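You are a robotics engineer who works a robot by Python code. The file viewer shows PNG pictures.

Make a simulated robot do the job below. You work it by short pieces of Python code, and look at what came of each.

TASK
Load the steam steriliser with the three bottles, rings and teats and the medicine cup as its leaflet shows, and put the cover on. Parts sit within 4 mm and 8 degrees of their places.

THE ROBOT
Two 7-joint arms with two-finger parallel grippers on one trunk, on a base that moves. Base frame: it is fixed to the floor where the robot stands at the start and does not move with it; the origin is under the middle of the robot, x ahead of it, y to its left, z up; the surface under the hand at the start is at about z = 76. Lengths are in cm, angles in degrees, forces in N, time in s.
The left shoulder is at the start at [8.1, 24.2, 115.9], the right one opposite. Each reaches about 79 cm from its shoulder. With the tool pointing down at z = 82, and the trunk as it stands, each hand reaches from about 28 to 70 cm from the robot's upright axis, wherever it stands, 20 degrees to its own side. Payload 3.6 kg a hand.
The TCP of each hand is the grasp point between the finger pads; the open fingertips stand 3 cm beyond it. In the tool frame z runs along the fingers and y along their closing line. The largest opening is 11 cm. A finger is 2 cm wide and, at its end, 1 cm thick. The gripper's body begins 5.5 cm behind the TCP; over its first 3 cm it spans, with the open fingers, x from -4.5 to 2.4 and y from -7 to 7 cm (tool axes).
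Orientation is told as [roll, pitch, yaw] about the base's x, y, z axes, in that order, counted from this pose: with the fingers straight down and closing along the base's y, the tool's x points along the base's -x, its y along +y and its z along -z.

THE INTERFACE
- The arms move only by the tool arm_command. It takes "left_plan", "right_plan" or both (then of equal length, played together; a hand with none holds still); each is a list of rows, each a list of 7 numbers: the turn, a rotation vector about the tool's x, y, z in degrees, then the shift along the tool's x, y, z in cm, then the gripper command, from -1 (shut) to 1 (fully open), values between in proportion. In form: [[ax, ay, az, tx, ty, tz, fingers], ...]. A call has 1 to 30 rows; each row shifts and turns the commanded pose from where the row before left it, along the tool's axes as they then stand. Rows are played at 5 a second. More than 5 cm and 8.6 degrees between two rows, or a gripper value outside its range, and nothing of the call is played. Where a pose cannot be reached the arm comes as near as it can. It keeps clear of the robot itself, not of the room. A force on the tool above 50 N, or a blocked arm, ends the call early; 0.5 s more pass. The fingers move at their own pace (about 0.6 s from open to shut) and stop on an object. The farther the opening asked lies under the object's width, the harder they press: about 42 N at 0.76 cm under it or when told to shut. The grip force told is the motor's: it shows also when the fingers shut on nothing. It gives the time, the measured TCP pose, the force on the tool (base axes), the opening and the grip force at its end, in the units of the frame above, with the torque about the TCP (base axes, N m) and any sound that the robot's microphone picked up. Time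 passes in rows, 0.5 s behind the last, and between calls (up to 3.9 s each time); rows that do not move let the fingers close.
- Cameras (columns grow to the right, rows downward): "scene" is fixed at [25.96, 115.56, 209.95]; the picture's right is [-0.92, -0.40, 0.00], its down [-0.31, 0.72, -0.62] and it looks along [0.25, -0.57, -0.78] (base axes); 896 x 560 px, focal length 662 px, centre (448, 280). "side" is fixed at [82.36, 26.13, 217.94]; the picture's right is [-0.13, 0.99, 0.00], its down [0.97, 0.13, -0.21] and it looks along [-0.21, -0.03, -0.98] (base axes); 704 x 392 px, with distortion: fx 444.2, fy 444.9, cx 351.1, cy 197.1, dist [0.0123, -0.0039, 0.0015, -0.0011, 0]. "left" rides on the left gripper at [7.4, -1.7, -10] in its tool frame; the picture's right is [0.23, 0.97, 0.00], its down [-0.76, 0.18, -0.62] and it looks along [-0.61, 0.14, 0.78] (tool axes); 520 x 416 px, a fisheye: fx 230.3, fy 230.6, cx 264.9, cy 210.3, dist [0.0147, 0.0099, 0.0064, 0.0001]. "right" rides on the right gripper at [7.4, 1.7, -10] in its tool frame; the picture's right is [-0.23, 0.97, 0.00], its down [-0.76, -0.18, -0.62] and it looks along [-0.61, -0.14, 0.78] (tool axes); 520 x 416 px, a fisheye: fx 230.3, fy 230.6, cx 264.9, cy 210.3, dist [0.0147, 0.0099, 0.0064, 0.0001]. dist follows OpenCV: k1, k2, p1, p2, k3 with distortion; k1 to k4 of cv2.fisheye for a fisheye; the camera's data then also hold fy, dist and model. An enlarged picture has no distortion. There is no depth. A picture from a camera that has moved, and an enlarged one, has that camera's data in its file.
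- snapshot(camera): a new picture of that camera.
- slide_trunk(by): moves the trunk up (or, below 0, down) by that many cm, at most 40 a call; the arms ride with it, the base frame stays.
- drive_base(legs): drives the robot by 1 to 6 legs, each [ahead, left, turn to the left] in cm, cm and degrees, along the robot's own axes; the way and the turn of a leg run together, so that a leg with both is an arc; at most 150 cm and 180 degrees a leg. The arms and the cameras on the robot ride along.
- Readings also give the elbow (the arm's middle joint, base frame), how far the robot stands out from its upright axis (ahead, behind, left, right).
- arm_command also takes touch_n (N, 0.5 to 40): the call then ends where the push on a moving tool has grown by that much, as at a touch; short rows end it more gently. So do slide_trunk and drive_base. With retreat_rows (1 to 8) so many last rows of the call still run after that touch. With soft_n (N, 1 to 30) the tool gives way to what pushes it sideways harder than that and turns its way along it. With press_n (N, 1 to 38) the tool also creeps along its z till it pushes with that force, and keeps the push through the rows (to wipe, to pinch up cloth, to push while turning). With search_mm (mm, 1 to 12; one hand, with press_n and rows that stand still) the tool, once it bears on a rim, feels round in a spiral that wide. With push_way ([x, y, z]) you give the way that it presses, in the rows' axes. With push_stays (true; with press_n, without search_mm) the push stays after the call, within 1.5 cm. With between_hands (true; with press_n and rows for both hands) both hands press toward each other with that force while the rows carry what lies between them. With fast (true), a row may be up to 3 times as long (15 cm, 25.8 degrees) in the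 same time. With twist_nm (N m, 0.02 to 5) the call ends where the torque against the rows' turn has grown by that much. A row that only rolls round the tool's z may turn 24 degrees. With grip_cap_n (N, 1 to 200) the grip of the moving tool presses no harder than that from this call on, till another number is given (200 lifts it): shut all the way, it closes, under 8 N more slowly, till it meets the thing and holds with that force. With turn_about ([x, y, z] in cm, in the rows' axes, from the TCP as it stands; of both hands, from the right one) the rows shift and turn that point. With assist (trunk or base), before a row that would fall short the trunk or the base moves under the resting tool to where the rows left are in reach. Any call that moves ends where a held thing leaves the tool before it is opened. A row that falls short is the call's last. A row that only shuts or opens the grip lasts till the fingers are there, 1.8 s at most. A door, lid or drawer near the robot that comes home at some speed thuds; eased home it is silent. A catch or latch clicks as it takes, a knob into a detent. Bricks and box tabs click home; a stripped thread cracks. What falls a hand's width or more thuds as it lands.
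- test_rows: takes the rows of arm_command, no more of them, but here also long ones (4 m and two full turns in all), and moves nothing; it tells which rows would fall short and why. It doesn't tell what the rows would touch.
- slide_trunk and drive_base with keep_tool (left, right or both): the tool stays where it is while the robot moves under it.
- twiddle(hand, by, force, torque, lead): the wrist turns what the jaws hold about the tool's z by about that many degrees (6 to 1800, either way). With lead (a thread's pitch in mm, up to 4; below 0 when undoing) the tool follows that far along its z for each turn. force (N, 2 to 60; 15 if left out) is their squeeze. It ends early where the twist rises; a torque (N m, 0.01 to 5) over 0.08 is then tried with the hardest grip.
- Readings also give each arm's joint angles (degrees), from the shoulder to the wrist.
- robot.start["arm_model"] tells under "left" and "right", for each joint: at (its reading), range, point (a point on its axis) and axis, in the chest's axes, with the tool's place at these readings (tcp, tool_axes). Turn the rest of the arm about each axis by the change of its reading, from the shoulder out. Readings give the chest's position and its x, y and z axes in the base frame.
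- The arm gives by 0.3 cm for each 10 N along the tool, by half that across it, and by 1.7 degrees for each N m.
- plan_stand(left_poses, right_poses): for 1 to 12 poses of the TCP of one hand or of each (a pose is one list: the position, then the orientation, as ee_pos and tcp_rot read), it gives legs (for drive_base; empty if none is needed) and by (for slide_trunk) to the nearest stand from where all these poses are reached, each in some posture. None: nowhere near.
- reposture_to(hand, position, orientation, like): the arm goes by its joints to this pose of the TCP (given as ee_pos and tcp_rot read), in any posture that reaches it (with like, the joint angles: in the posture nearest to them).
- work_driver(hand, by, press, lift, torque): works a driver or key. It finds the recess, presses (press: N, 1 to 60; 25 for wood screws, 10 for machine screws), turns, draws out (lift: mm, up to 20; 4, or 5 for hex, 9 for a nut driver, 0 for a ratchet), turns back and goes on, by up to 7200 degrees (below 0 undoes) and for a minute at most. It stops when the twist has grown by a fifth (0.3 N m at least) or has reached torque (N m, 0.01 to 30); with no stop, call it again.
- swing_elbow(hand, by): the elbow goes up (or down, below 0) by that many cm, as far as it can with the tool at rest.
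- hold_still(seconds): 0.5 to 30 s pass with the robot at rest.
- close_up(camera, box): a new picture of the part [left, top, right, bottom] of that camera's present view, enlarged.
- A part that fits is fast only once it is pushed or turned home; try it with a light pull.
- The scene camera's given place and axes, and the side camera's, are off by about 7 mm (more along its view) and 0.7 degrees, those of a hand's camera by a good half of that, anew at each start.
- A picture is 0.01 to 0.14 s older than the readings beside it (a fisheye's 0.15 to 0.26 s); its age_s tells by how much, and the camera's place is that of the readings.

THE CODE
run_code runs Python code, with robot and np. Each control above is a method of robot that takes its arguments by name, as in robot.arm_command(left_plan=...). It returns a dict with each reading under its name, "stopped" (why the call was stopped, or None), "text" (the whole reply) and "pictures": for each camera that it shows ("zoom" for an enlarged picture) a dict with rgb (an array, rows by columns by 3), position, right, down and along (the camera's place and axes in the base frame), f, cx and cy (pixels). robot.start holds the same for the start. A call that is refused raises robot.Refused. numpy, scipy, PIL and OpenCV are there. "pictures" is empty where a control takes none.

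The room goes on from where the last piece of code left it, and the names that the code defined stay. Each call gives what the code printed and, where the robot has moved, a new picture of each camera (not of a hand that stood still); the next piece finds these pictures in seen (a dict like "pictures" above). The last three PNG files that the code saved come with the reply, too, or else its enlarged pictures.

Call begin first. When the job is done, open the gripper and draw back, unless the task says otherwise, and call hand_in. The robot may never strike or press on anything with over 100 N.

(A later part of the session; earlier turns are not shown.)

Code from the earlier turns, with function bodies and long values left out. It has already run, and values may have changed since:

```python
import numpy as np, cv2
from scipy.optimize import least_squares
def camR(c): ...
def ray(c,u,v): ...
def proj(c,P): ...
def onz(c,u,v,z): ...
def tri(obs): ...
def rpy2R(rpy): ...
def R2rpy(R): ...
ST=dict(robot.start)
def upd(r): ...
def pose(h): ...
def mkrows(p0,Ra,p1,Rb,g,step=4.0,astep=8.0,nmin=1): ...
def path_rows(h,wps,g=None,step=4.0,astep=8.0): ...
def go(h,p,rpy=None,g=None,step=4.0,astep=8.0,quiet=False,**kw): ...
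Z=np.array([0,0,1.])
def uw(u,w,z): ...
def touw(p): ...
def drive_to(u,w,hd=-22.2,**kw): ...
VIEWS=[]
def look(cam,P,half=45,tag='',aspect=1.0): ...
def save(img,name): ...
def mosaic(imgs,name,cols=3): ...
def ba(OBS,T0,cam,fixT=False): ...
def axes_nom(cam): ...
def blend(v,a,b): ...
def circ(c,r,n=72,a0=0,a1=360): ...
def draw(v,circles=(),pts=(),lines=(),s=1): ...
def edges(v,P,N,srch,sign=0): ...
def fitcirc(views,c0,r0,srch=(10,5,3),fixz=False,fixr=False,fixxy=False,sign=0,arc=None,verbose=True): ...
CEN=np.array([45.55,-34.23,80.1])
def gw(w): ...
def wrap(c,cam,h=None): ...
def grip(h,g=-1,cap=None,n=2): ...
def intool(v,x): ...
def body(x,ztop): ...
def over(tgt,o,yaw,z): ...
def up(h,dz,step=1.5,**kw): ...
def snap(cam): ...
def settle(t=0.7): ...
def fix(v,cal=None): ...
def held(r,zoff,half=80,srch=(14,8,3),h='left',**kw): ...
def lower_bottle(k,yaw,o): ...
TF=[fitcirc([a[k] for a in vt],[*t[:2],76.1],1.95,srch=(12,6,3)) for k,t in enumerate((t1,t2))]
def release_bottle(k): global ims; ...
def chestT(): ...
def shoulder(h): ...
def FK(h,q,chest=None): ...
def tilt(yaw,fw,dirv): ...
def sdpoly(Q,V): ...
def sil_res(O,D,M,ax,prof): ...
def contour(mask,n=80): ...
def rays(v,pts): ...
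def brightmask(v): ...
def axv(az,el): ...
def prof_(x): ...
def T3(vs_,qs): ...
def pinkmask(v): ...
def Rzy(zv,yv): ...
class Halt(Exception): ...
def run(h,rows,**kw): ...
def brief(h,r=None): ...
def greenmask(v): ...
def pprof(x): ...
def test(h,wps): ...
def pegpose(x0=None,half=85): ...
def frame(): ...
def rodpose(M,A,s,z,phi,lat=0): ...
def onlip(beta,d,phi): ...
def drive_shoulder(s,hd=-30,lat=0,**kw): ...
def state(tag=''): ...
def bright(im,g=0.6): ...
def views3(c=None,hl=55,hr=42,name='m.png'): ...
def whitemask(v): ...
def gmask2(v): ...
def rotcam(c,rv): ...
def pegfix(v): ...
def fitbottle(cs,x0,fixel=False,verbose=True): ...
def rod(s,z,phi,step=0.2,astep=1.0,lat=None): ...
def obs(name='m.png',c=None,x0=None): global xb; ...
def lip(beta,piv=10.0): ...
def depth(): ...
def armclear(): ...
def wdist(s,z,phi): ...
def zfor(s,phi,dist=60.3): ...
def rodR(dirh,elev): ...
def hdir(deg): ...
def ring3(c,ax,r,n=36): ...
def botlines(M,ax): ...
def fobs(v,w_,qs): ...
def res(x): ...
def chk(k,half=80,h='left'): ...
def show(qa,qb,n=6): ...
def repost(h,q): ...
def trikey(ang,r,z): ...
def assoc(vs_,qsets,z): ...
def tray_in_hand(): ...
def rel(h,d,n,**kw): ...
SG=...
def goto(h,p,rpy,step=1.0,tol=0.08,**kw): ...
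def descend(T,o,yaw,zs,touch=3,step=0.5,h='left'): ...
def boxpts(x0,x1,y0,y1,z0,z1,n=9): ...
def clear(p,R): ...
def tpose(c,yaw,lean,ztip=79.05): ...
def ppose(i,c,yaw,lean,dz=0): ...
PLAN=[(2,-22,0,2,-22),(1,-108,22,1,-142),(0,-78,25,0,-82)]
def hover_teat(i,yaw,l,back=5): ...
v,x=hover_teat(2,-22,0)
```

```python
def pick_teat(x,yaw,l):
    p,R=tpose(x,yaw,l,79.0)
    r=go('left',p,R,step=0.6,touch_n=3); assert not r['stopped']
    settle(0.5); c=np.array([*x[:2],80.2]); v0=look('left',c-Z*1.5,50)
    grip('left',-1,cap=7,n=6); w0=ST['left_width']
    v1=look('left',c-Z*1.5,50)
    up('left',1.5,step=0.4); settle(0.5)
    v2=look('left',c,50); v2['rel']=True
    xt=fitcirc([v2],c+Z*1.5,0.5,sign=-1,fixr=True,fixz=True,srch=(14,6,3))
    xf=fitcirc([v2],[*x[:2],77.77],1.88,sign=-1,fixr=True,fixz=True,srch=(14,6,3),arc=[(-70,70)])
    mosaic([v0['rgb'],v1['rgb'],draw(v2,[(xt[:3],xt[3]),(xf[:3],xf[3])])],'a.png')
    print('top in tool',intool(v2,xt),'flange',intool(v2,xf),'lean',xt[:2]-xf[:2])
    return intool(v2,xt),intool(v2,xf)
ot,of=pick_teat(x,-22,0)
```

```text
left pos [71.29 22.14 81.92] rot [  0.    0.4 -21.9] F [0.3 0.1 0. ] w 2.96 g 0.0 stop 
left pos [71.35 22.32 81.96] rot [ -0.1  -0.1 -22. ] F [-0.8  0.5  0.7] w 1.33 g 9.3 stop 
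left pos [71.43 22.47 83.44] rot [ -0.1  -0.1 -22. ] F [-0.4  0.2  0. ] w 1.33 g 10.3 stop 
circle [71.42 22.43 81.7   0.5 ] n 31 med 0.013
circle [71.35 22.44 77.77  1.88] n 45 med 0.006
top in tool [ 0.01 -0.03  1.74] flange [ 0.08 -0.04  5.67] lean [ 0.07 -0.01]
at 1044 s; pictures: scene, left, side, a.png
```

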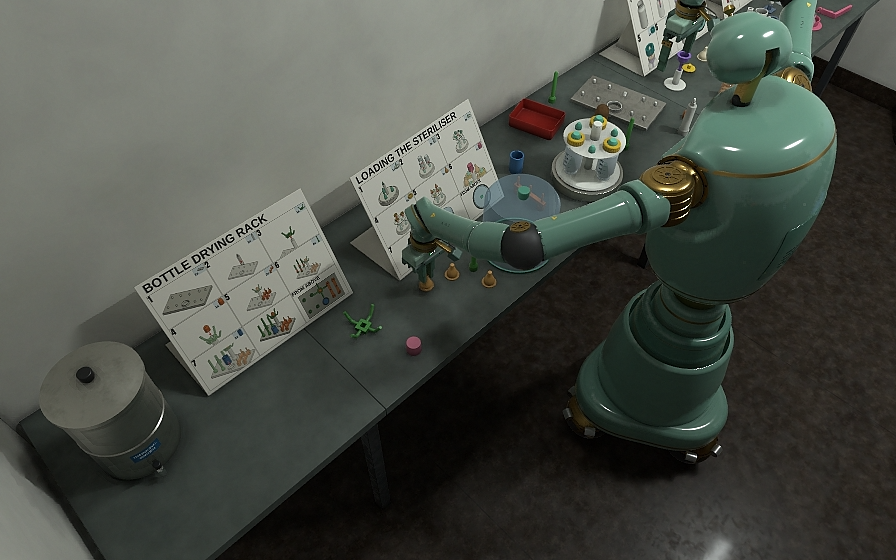

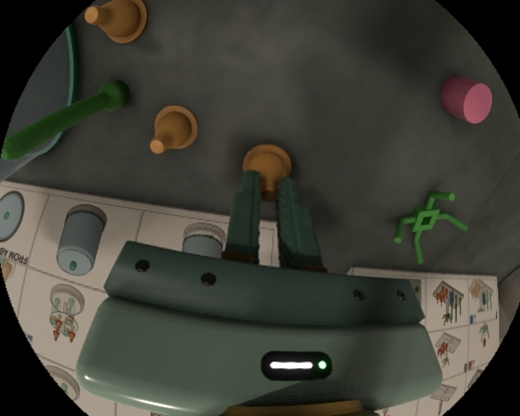

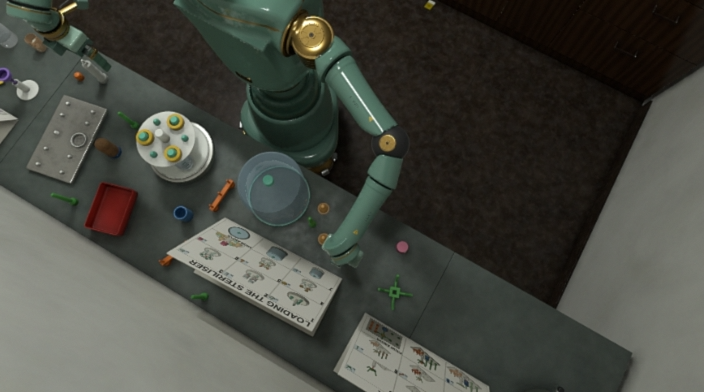

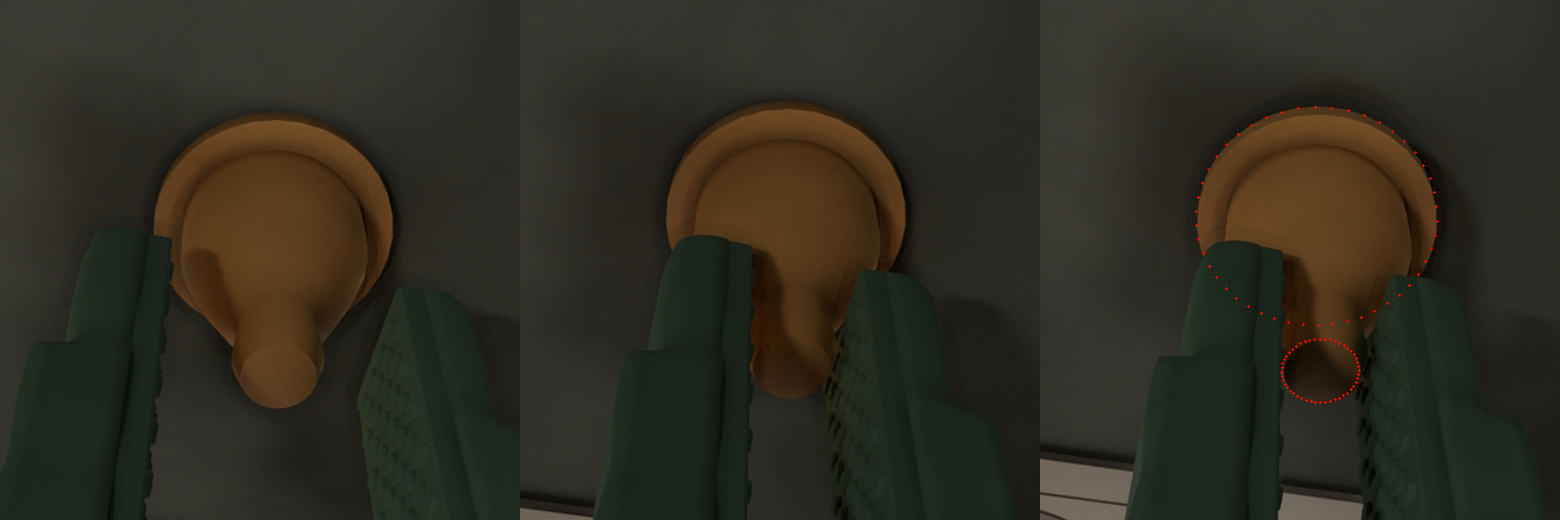

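```python
def teat_in_hand(of0,half=60):
    settle(0.5); p,R=pose('left'); c=p+R@of0
    v=look('left',c+Z*1.5,half); v['rel']=True
    xf=fitcirc([v],c,1.88,fixr=True,fixz=True,srch=(8,4,3),arc=[(-70,70)],sign=0,verbose=False)
    print('flange in tool',intool(v,xf),'w',ST['left_width']); return v,xf
up('left',4,step=0.8); v,xf=teat_in_hand(of); im0=draw(v,[(xf[:3],1.88)])
assert ST['left_width']>1.1 and np.linalg.norm(intool(v,xf)-of)<0.25
p,R=pose('left')
T=np.array(SG[2][:2])
run('left',path_rows('left',[(uw(55,47,106),R),(np.array([*T,105]),R)],step=2.0)); brief('left',ST)
pp=np.array([*T,91.22+3.5])-R@of
goto('left',pp,R,step=1)
v,xf=teat_in_hand(of,100); mosaic([im0,draw(v,[(xf[:3],1.88),([*T,92.9],0.41),([*T,90.95],0.95),([*CEN[:2],90.95],8.6),([*CEN[:2],96.03],1.3)])],'a.png')
```

```text
left pos [71.5  22.26 87.45] rot [ -0.2  -0.2 -22. ] F [-0.3 -0.5  0.3] w 1.33 g 10.0 stop 
flange in tool [ 0.08 -0.05  5.67] w 1.33
left pos [ 50.78 -36.34 104.78] rot [  0.   0. -22.] F [-0.9 -0.3  0.2] w 1.33 g 9.9 stop 
left pos [ 51.04 -36.4  100.35] rot [ -0.1  -0.1 -22. ] F [ 0.8 -0.2  0.2] w 1.33 g 9.6 stop 
flange in tool [ 0.08 -0.04  5.67] w 1.33
at 1057 s; pictures: scene, left, side, a.png
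```

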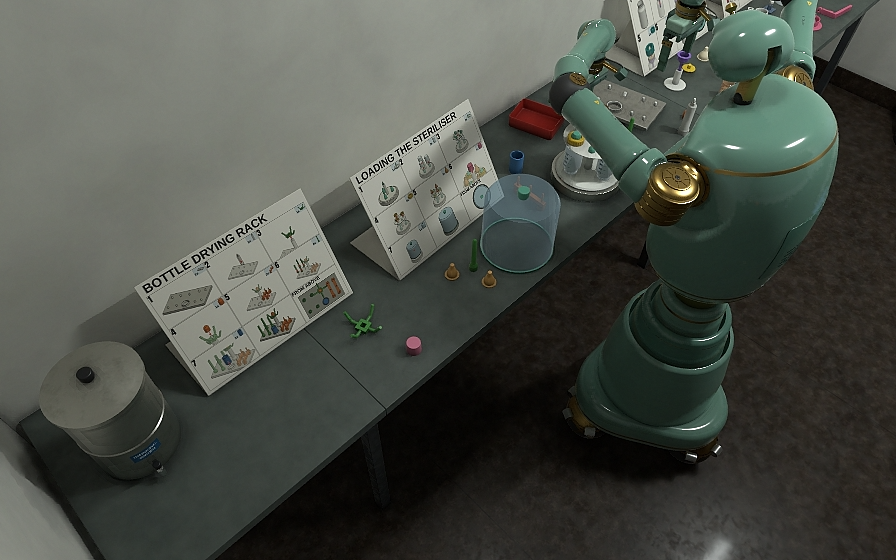

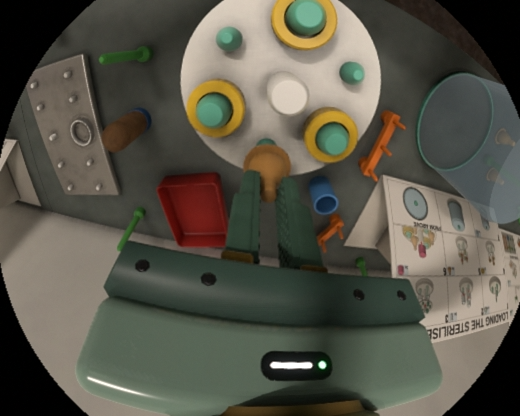

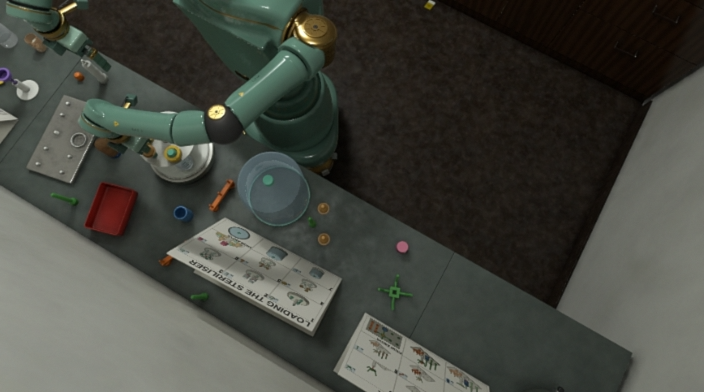

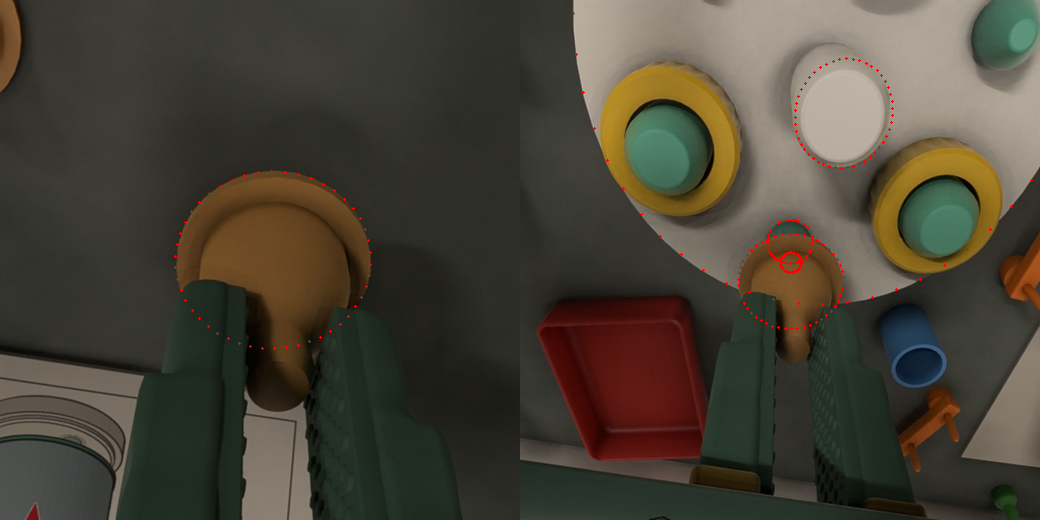

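```python
def lower_teat(T,of,R,dzs=(2.2,1.2,0.5,0.12)):
    for dz in dzs:
        r=goto('left',np.array([*T,91.22+dz])-R@of,R,step=0.4,touch_n=2,tol=0.12)
        if r['stopped']: print('touch at dz',(pose('left')[0]+R@of)[2]-91.22); break
    return r
of2=np.array([0.02,-0.04,5.67]); R=rpy2R([0,0,-22])
r=lower_teat(T,of2,R)
v,xf=teat_in_hand(of,70); save(draw(v,[([*T,91.22],1.88),([*CEN[:2],90.95],8.6)]),'a.png')
```

```text
left pos [ 50.89 -36.29  99.03] rot [ -0.1  -0.1 -22. ] F [-0.1 -0.7 -0.1] w 1.33 g 9.8 stop 
left pos [ 50.96 -36.53  98.1 ] rot [  0.3   0.4 -22.1] F [ 0.   0.2 -0.1] w 1.33 g 10.4 stop 
left pos [ 50.94 -36.41  97.33] rot [  0.    0.1 -22. ] F [0.6 0.5 0.2] w 1.33 g 10.0 stop 
left pos [ 50.89 -36.38  97.03] rot [  0.    0.1 -22.1] F [-0.4  0.2 -0.2] w 1.33 g 9.6 stop 
flange in tool [ 0.08 -0.04  5.67] w 1.33
at 1063 s; pictures: scene, left, side, a.png
```

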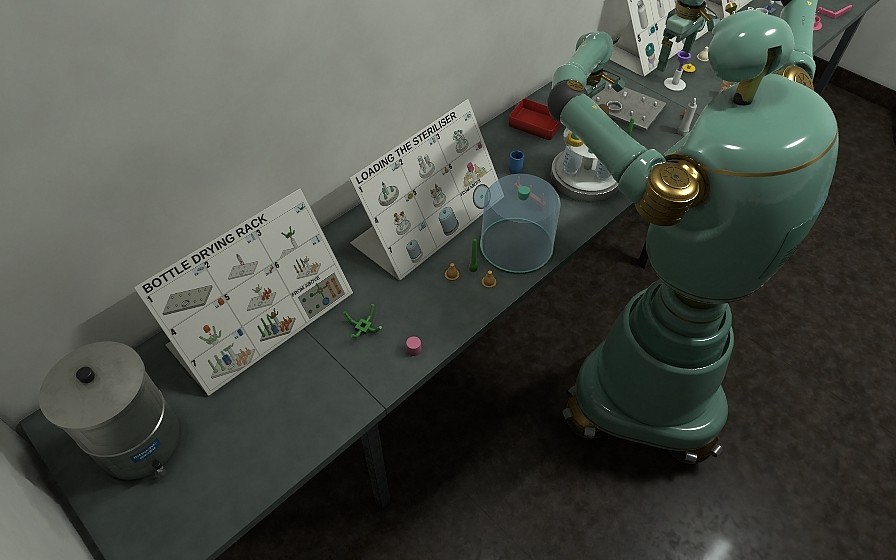

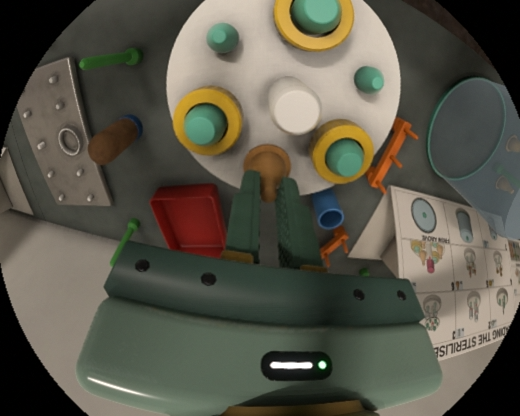

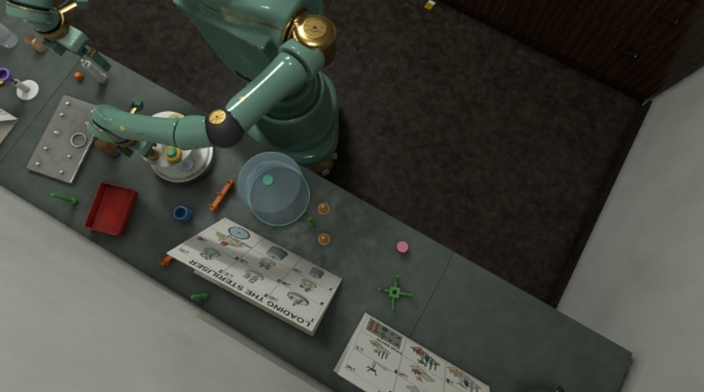

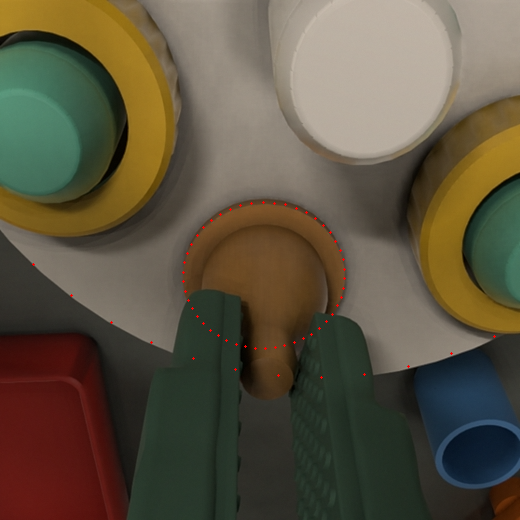

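```python
def release_teat(T):
    up('left',-0.16,step=0.08,touch_n=1.5)
    grip('left',gw(2.6),n=4); settle(0.5)
    v0=look('left',np.array([*T,93]),60)
    up('left',2.5,step=0.5); up('left',4,step=1); settle()
    v=look('left',np.array([*T,93]),50)
    xt=fitcirc([v],[*T,95.15],0.5,sign=-1,fixr=True,fixz=True,srch=(12,6,3)); print('top off',xt[:2]-T)
    mosaic([v0['rgb'],draw(v,[(xt[:3],0.5),([*T,91.22],1.88)])],'a.png')
release_teat(T)
```

```text
left pos [ 50.89 -36.49  96.77] rot [  0.1   0.1 -22. ] F [-1.3  0.7  0.3] w 1.33 g 9.8 stop 
left pos [ 51.01 -36.32  96.93] rot [ -0.2  -0.2 -22. ] F [ 0.2 -0.2  0.3] w 2.62 g 0.0 stop 
left pos [ 50.93 -36.38  99.46] rot [ -0.4  -0.2 -22.1] F [0.  0.5 0.8] w 2.62 g 0.0 stop 
left pos [ 51.11 -36.41 103.39] rot [ -0.3  -0.2 -22.1] F [-0.8 -0.3 -0.6] w 2.62 g 0.1 stop 
circle [ 50.98 -36.49  95.15   0.5 ] n 67 med 0.003
top off [ 0.05 -0.08]
at 1069 s; pictures: scene, left, side, a.png
```

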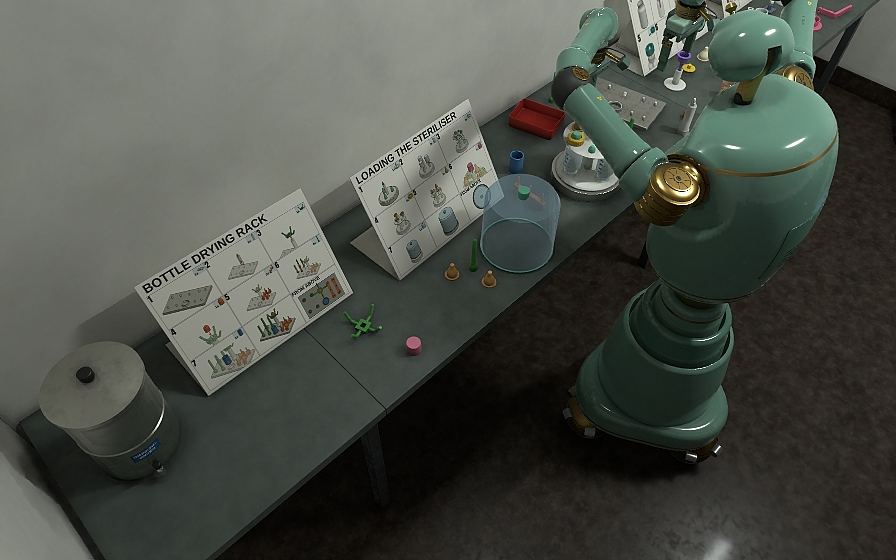

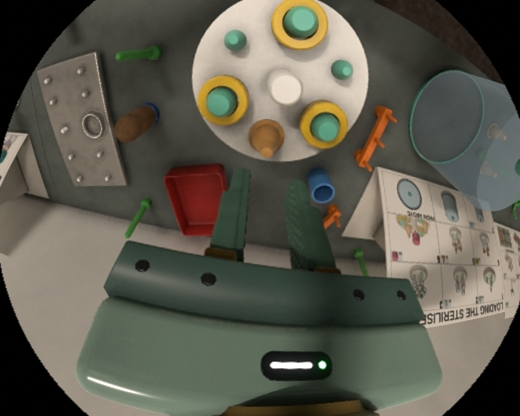

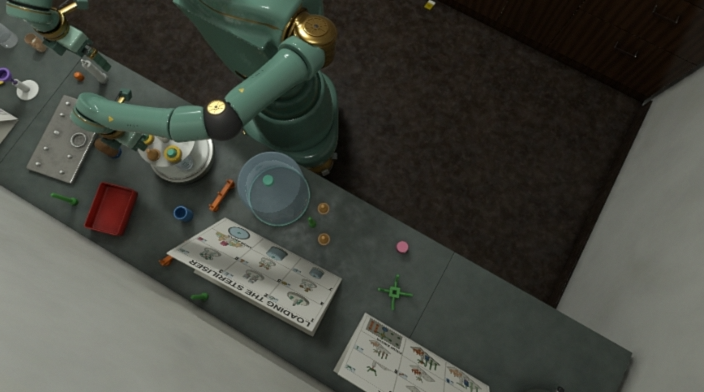

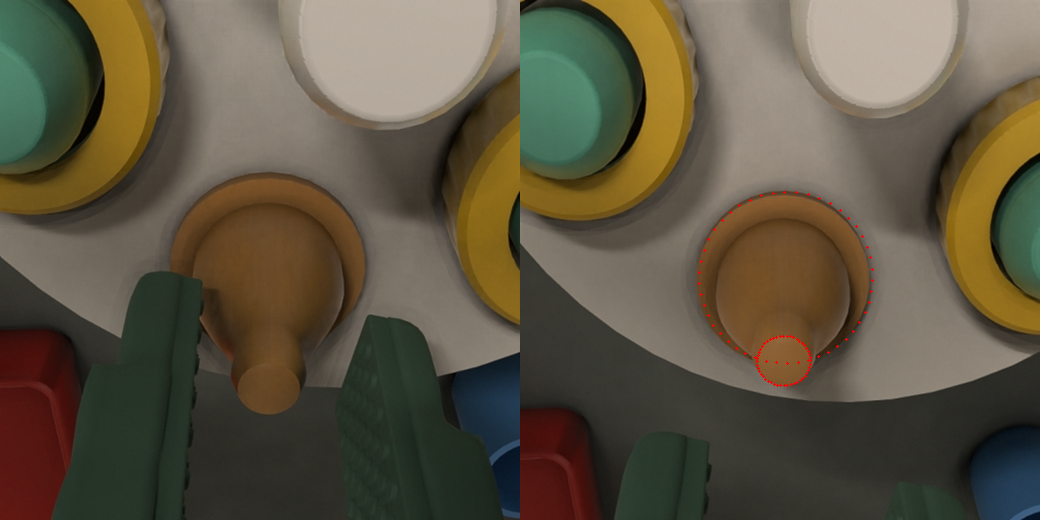

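```python
go('left',uw(53,10,107),[0,0,-65])
v,x=hover_teat(1,-108,22); print(x[:2]-TF[1][:2],touw(np.array(ST['left_elbow']))); 
p,R=pose('left'); s=look('side',p,40,aspect=1.3); mosaic([draw(v,[(x[:3],x[3]),([*x[:2],76.27],1.88)]),s['rgb']],'a.png')
```

```text
left pos [ 52.64 -10.78 107.08] rot [  0.2  -0.3 -64.6] F [-0.8  0.4 -0.1] w 2.62 g 0.0 stop 
left pos [ 67.45  16.48 106.16] rot [  -0.6  -21.5 -108. ] F [-0.3 -0.3  0.5] w 3.06 g 0.1 stop 
left pos [67.64 16.   93.8 ] rot [   0.2  -22.1 -108. ] F [-0.4 -0.2 -0.3] w 3.06 g 0.1 stop 
elbow [ 26.98  47.41 113.24]
left pos [67.41 16.35 86.78] rot [   0.2  -22.1 -108. ] F [-0.6 -0.8  0.2] w 3.06 g 0.1 stop 
circle [67.11 15.45 80.2   0.5 ] n 90 med 0.0
[-0.1  -0.09] [ 27.44  47.12 111.92]
at 1079 s; pictures: scene, left, side, a.png
```

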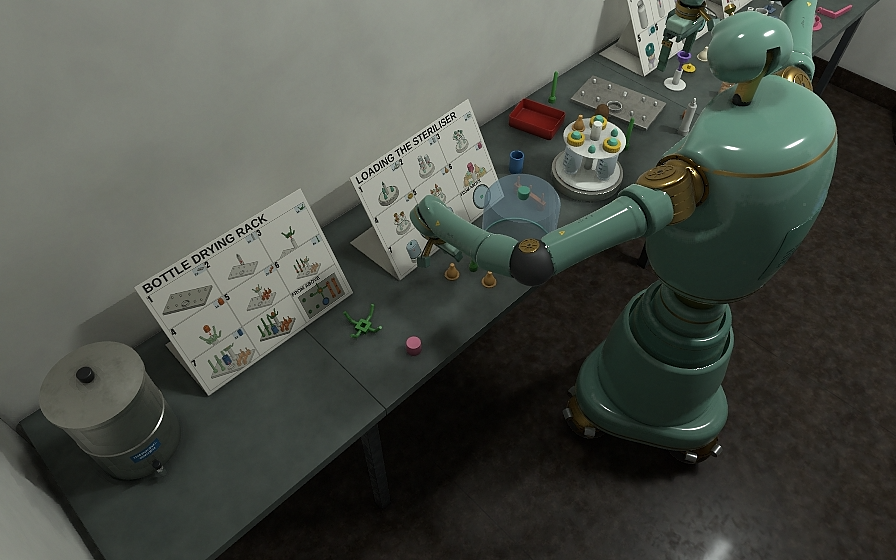

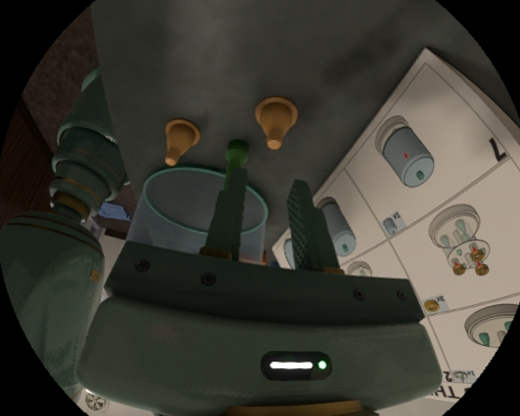

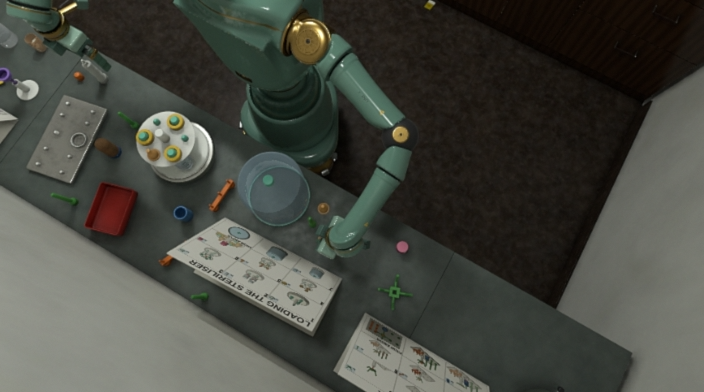

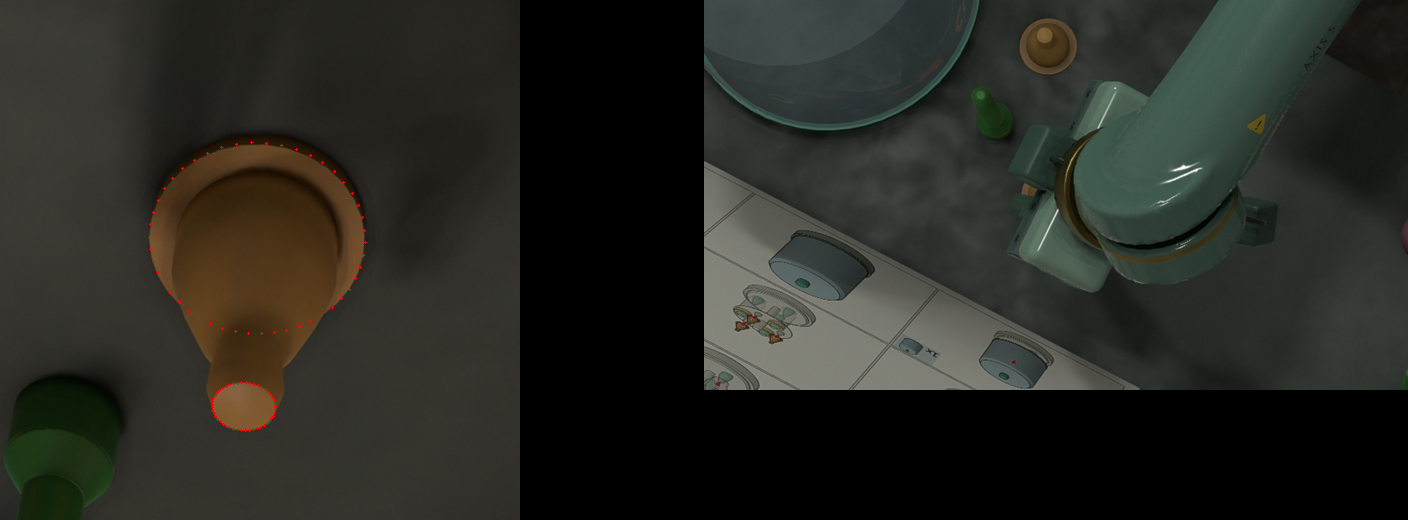

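```python
def pick_teat(x,yaw,l,zt=79.1):
    p,R=tpose(x,yaw,l,zt)
    r=go('left',p,R,step=0.6,touch_n=2.5); assert not r['stopped']
    settle(0.5); c=np.array([*x[:2],80.2]); v0=look('left',c-Z*1.5,55)
    grip('left',-1,cap=7,n=6); w0=ST['left_width']
    v1=look('left',c-Z*1.5,55)
    up('left',1.5,step=0.4); settle(0.5)
    v2=look('left',c,55); v2['rel']=True
    xt=fitcirc([v2],c+Z*1.5,0.5,sign=-1,fixr=True,fixz=True,srch=(10,6,3))
    xf=fitcirc([v2],[*x[:2],77.5],1.88,sign=-1,fixr=True,fixz=True,srch=(10,6,3),arc=[(-70,70)])
    mosaic([v0['rgb'],v1['rgb'],draw(v2,[(xt[:3],xt[3]),(xf[:3],xf[3])])],'a.png')
    print('top in tool',intool(v2,xt),'flange',intool(v2,xf),'lean',xt[:2]-xf[:2])
    return intool(v2,xt),intool(v2,xf[:3]+Z*0.27)
ot,of=pick_teat(x,-108,22)
```

```text
left pos [67.24 16.27 81.89] rot [  -0.1  -22.  -107.6] F [-0.7  0.5 -0.6] w 3.06 g 0.0 stop 
left pos [67.26 16.29 81.91] rot [  -0.1  -22.  -107.7] F [0.6 0.3 1.8] w 1.29 g 8.8 stop 
left pos [67.27 16.19 83.5 ] rot [  -0.1  -22.  -107.7] F [0.5 0.6 0.1] w 1.29 g 9.0 stop 
circle [67.07 15.53 81.7   0.5 ] n 42 med 0.014
circle [67.08 15.48 77.5   1.88] n 35 med 0.009
top in tool [-0.21  0.02  2.01] flange [1.32 0.04 5.92] lean [-0.01  0.05]
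at 1087 s; pictures: scene, left, side, a.png
```

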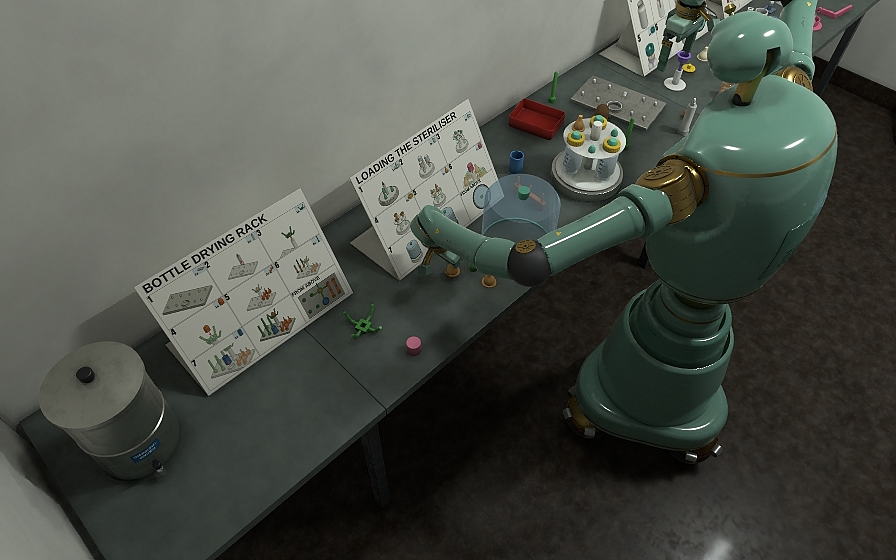

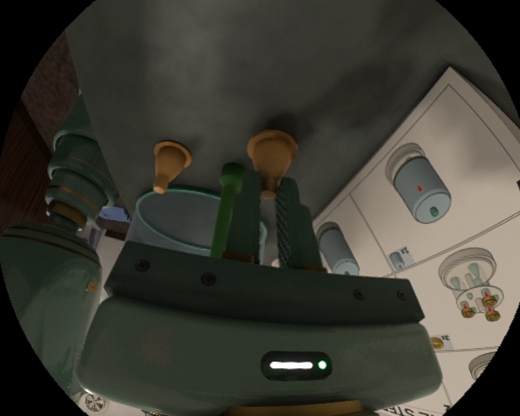

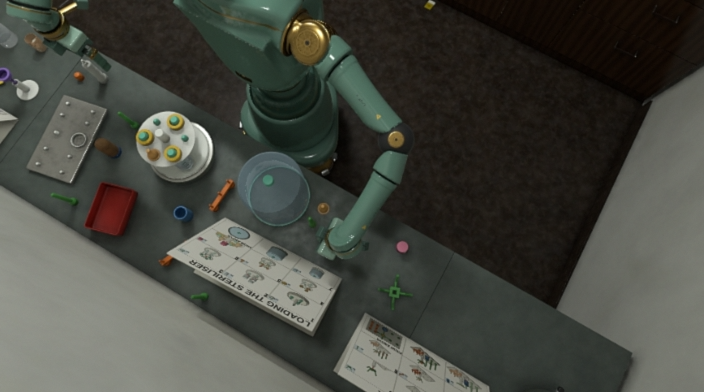

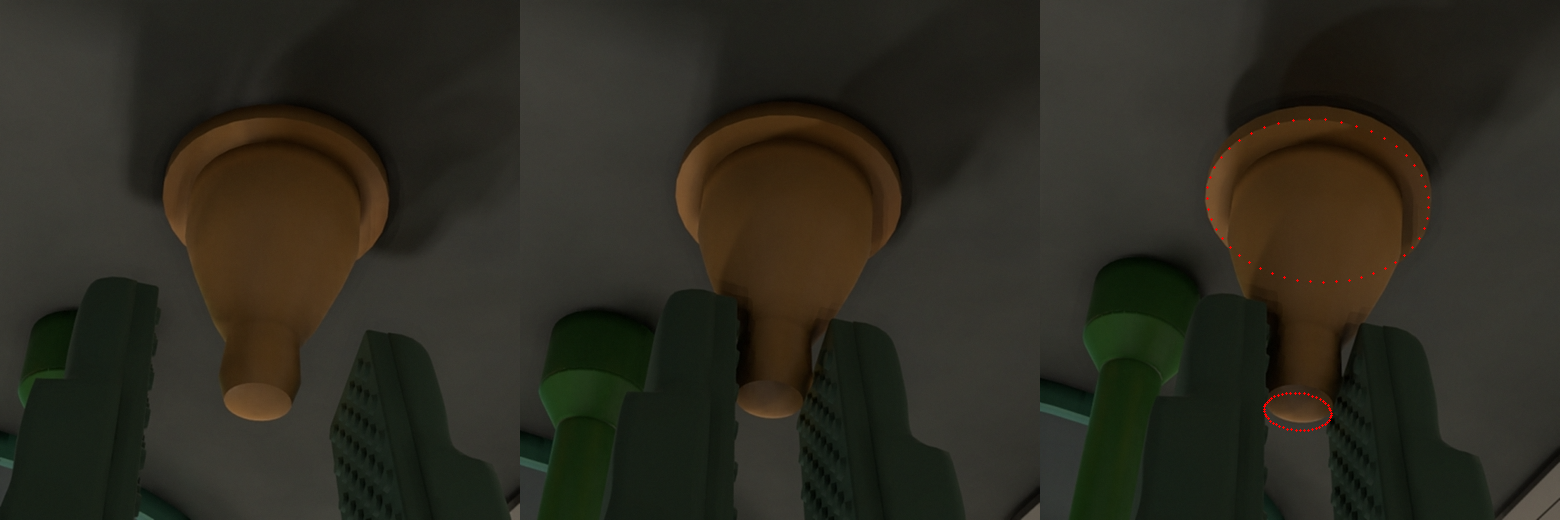

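```python
v2=VIEWS[-1]
xf=fitcirc([v2],[x[0],x[1]+0.05,77.8],1.88,sign=0,fixr=True,fixz=True,srch=(4,3,2),arc=[(-80,80)])
xt=fitcirc([v2],[x[0],x[1]+0.05,81.73],0.5,sign=0,fixr=True,fixz=True,srch=(5,3,2))
of=intool(v2,xf); ot=intool(v2,xt); print(of,ot); im0=draw(v2,[(xf[:3],1.88),(xt[:3],0.5),(xf[:3]-Z*0.27,1.88)])
up('left',4,step=0.8); v,xf=teat_in_hand(of)
assert ST['left_width']>1.1 and np.linalg.norm(intool(v,xf)-of)<0.3
p,R=pose('left'); R1=tpose([0,0],-108,22)[1]; R2=tpose([0,0],-142,22)[1]
T=np.array(SG[1][:2]); pp=np.array([*T,91.22+3.5])-R2@of
run('left',path_rows('left',[(np.array([p[0],p[1],106]),R1),(pp+Z*5.5,R2)],step=2.0,astep=4)); brief('left',ST)
goto('left',pp,R2,step=1)
v,xf=teat_in_hand(of,100); mosaic([im0,draw(v,[(xf[:3],1.88),([*T,92.9],0.41),([*T,90.95],0.95),([*CEN[:2],90.95],8.6),([*CEN[:2],96.03],1.3)])],'a.png')
```

```text
circle [67.11 15.44 77.8   1.88] n 18 med 0.01
circle [67.07 15.52 81.73  0.5 ] n 34 med 0.009
[1.18 0.09 5.65] [-0.24  0.01  1.98]
left pos [67.18 16.24 87.43] rot [  -0.1  -22.  -107.7] F [0.1 0.4 0.6] w 1.29 g 8.5 stop 
flange in tool [1.15 0.2  5.66] w 1.29
left pos [ 41.49 -36.9  105.97] rot [   0.3  -21.8 -142.2] F [-0.4 -0.6 -0.5] w 1.29 g 8.5 stop 
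left pos [ 41.72 -36.9  100.43] rot [   0.2  -22.  -142. ] F [-0.2 -0.4 -0.6] w 1.29 g 7.8 stop 
flange in tool [ 1.44 -0.01  5.54] w 1.29
at 1101 s; pictures: scene, left, side, a.png
```

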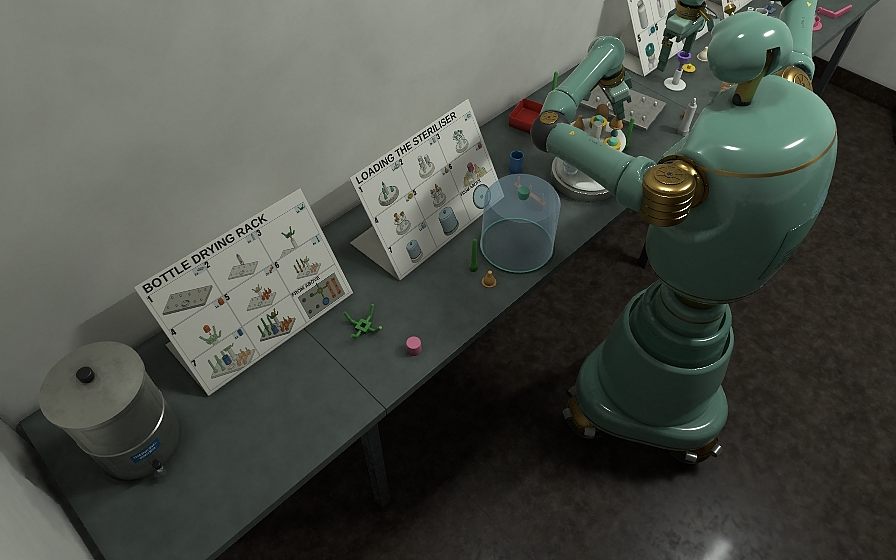

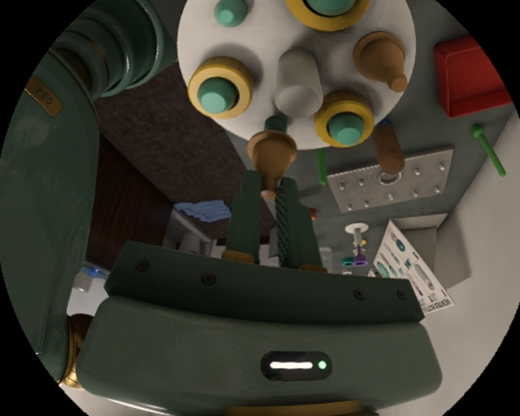

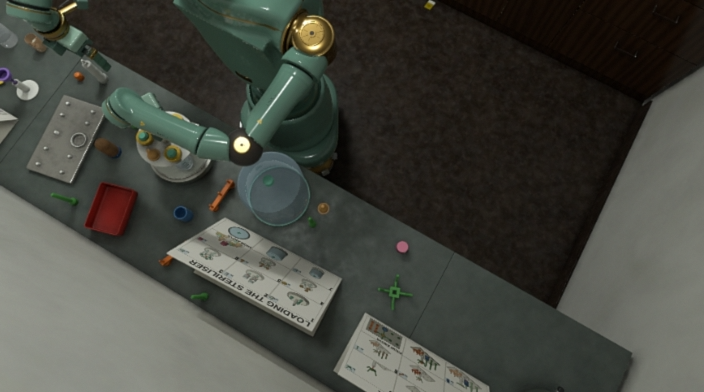

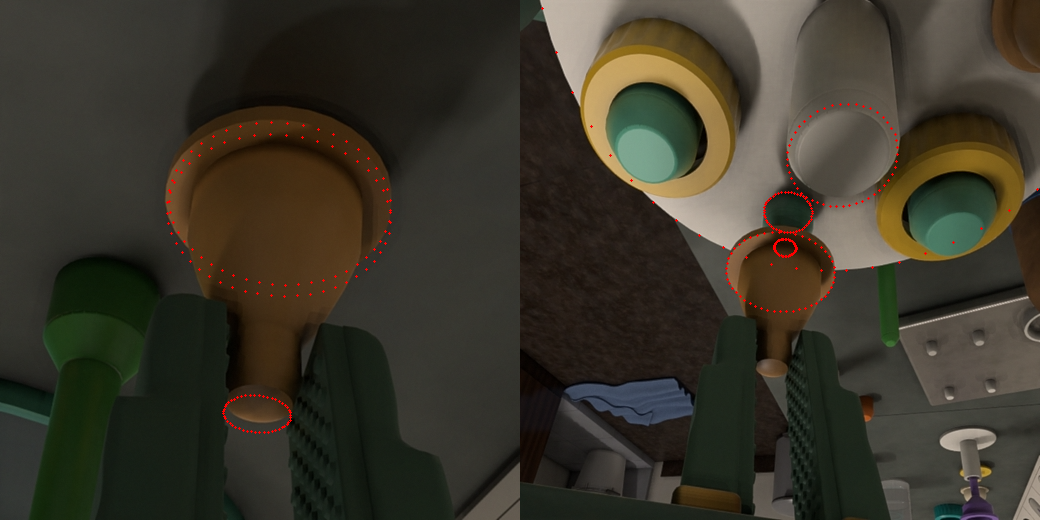

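```python
def fit_teat(v,c0,srch=(10,5,3,2),ax=None):
    c=fix(v); x=np.array(c0,float); ax=Z if ax is None else ax
    for s in srch:
        O=[];D=[];K=[]
        d=c['position']-x; a=np.degrees(np.arctan2(d[1],d[0]))
        for k,(dz,r,arcs) in enumerate([(-0.27,1.88,[(-60,60)]),(0,1.88,[(70,115),(-115,-70)]),(3.93,0.5,[(125,235)])]):
            cc=x+Z*dz; P=np.vstack([circ(cc,r,30,a+b0,a+b1) for b0,b1 in arcs]); N=P-cc; N/=np.linalg.norm(N,axis=1)[:,None]
            E,g=edges(v,P,N,s,0)
            for e in E: o,dd=ray(c,*e); O.append(o);D.append(dd);K.append((dz,r))
        O=np.array(O);D=np.array(D);K=np.array(K)
        def res(y):
            Q=O+D*((y[2]+K[:,0]-O[:,2])/D[:,2])[:,None]; return np.hypot(Q[:,0]-y[0],Q[:,1]-y[1])-K[:,1]
        sol=least_squares(res,x,loss='cauchy',f_scale=0.03); x=sol.x
    print('teat',x,'n',len(O),'med',np.median(abs(sol.fun)).round(3)); return x
c=fix(v2); g=onz(c,257,403,81.73); print(g)
xx=fit_teat(v2,g-Z*3.93); of=intool(v2,xx); print(of)
imgs=[draw(v2,[(xx,1.88),(xx+Z*3.93,0.5),(xx-Z*0.27,1.88)])]
p,R=pose('left'); v=look('left',p+R@of+Z*1.5,55); v['rel']=True; xx=fit_teat(v,p+R@of,srch=(4,3,2)); print(intool(v,xx))
imgs.append(draw(v,[(xx,1.88),(xx+Z*3.93,0.5),(xx-Z*0.27,1.88)])); mosaic(imgs,'a.png')
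```

```text
[67.09 15.81 81.73]
teat [67.11 15.71 77.74] n 119 med 0.001
[1.44 0.01 5.61]
teat [ 41.13 -37.4   94.68] n 117 med 0.008
[1.43 0.01 5.62]
at 1101 s; pictures: a.png
```

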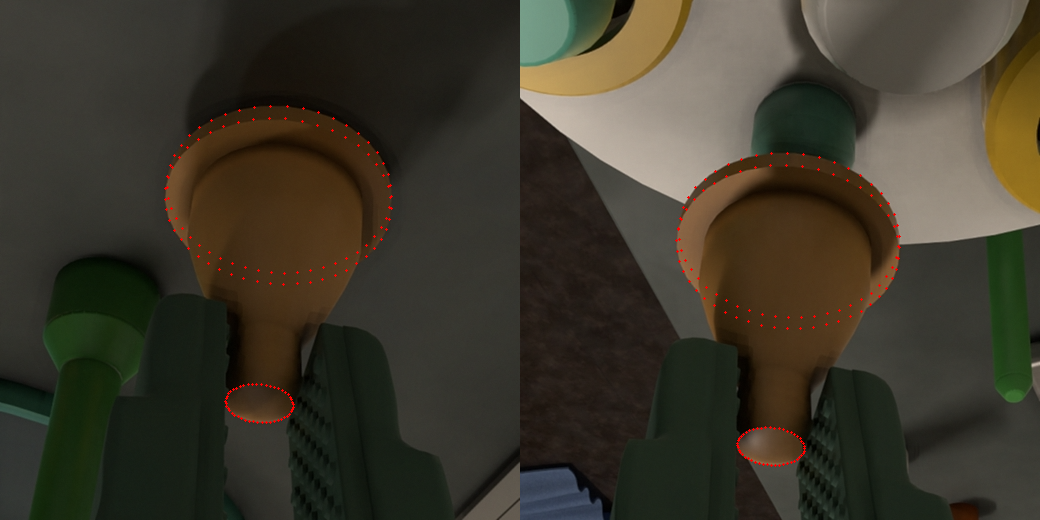

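```python
r=lower_teat(T,of,R2); settle(0.5)
p,R=pose('left'); v=look('left',p+R@of+Z*1.5,70); v['rel']=True; xx=fit_teat(v,p+R@of,srch=(4,3,2)); print(intool(v,xx),xx[:2]-T)
save(draw(v,[(xx,1.88),(xx+Z*3.93,0.5),([*CEN[:2],90.95],8.6)]),'a.png')
```

```text
left pos [ 41.67 -37.36  99.08] rot [  -0.5  -22.4 -141.9] F [ 0.1 -0.1 -0.3] w 1.29 g 8.1 stop 
left pos [ 41.56 -37.27  98.05] rot [   0.1  -22.  -142.1] F [ 1.  -0.4  0.8] w 1.29 g 8.3 stop 
left pos [ 41.44 -37.29  97.3 ] rot [  -0.6  -21.9 -141.9] F [-0.1 -0.9 -0.3] w 1.29 g 8.1 stop 
left pos [ 41.49 -37.24  97.04] rot [   0.6  -22.1 -142.3] F [-0.7  0.8 -0.9] w 1.29 g 8.8 stop 
teat [ 40.99 -37.68  91.36] n 81 med 0.012
[ 1.52 -0.01  5.5 ] [0.04 0.07]
at 1108 s; pictures: scene, left, side, a.png
```

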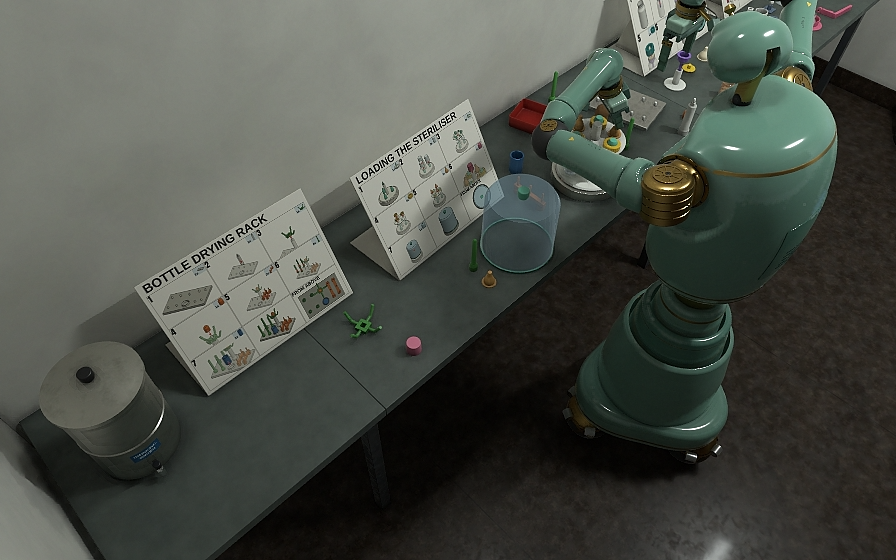

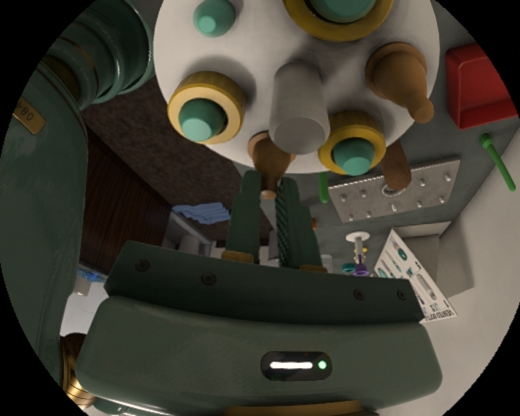

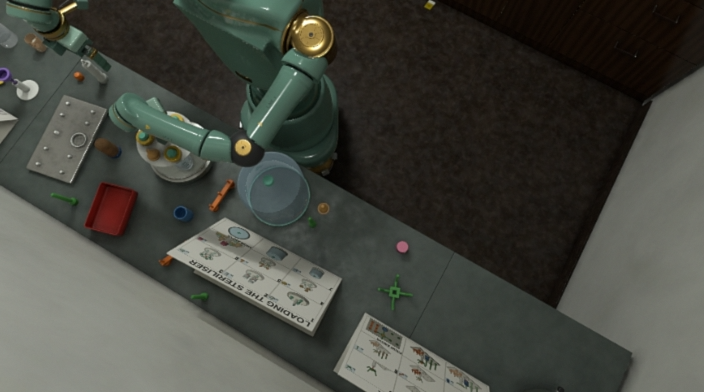

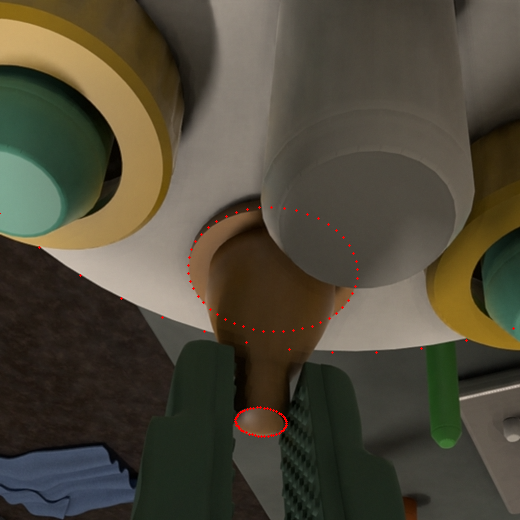

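```python
release_teat(T)
import shutil; shutil.copy('a.png','b.png')
p,R=pose('left'); go('left',[p[0],p[1],108],R,step=2)
v,x=hover_teat(0,-78,25); print(x[:2]-TF[0][:2],touw(np.array(ST['left_elbow']))); 
p,R=pose('left'); s=look('side',p,40,aspect=1.3); mosaic([draw(v,[(x[:3],x[3]),([*x[:2],76.27],1.88)]),s['rgb']],'a.png')
```

```text
left pos [ 41.54 -37.19  97.04] rot [   0.5  -22.1 -142.3] F [-0.2  0.  -0.5] w 1.29 g 8.8 stop 
left pos [ 41.57 -37.23  96.99] rot [   0.5  -22.1 -142.3] F [ 0.4  0.5 -0.3] w 2.59 g 0.0 stop 
left pos [ 41.41 -37.13  99.45] rot [   0.5  -22.1 -142.3] F [-0.6  0.  -1. ] w 2.59 g 0.1 stop 
left pos [ 41.46 -37.38 103.46] rot [   0.5  -22.1 -142.3] F [0.1 0.1 0. ] w 2.59 g 0.1 stop 
circle [ 40.75 -37.72  95.15   0.5 ] n 90 med 0.001
top off [-0.2   0.03]
left pos [ 41.36 -37.28 107.94] rot [   0.5  -22.1 -142.3] F [-0.6 -0.8  0.3] w 2.59 g 0.0 stop 
left pos [ 57.56  15.03 105.91] rot [ -0.3 -25.1 -77.7] F [ 0.  -0.3 -0.9] w 2.97 g 0.0 stop 
left pos [57.05 14.64 93.78] rot [  0.1 -25.  -78. ] F [-0.3 -0.3 -0.3] w 2.97 g 0.0 stop 
elbow [ 15.42  48.54 117.39]
left pos [57.5  14.98 87.  ] rot [  0.1 -25.  -77.9] F [0.5 0.3 0.7] w 2.97 g 0.0 stop 
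circle [57.5  13.87 80.2   0.5 ] n 90 med 0.0
[-0.02 -0.04] [ 17.22  48.88 116.8 ]
at 1124 s; pictures: scene, left, side, b.png, a.png
```

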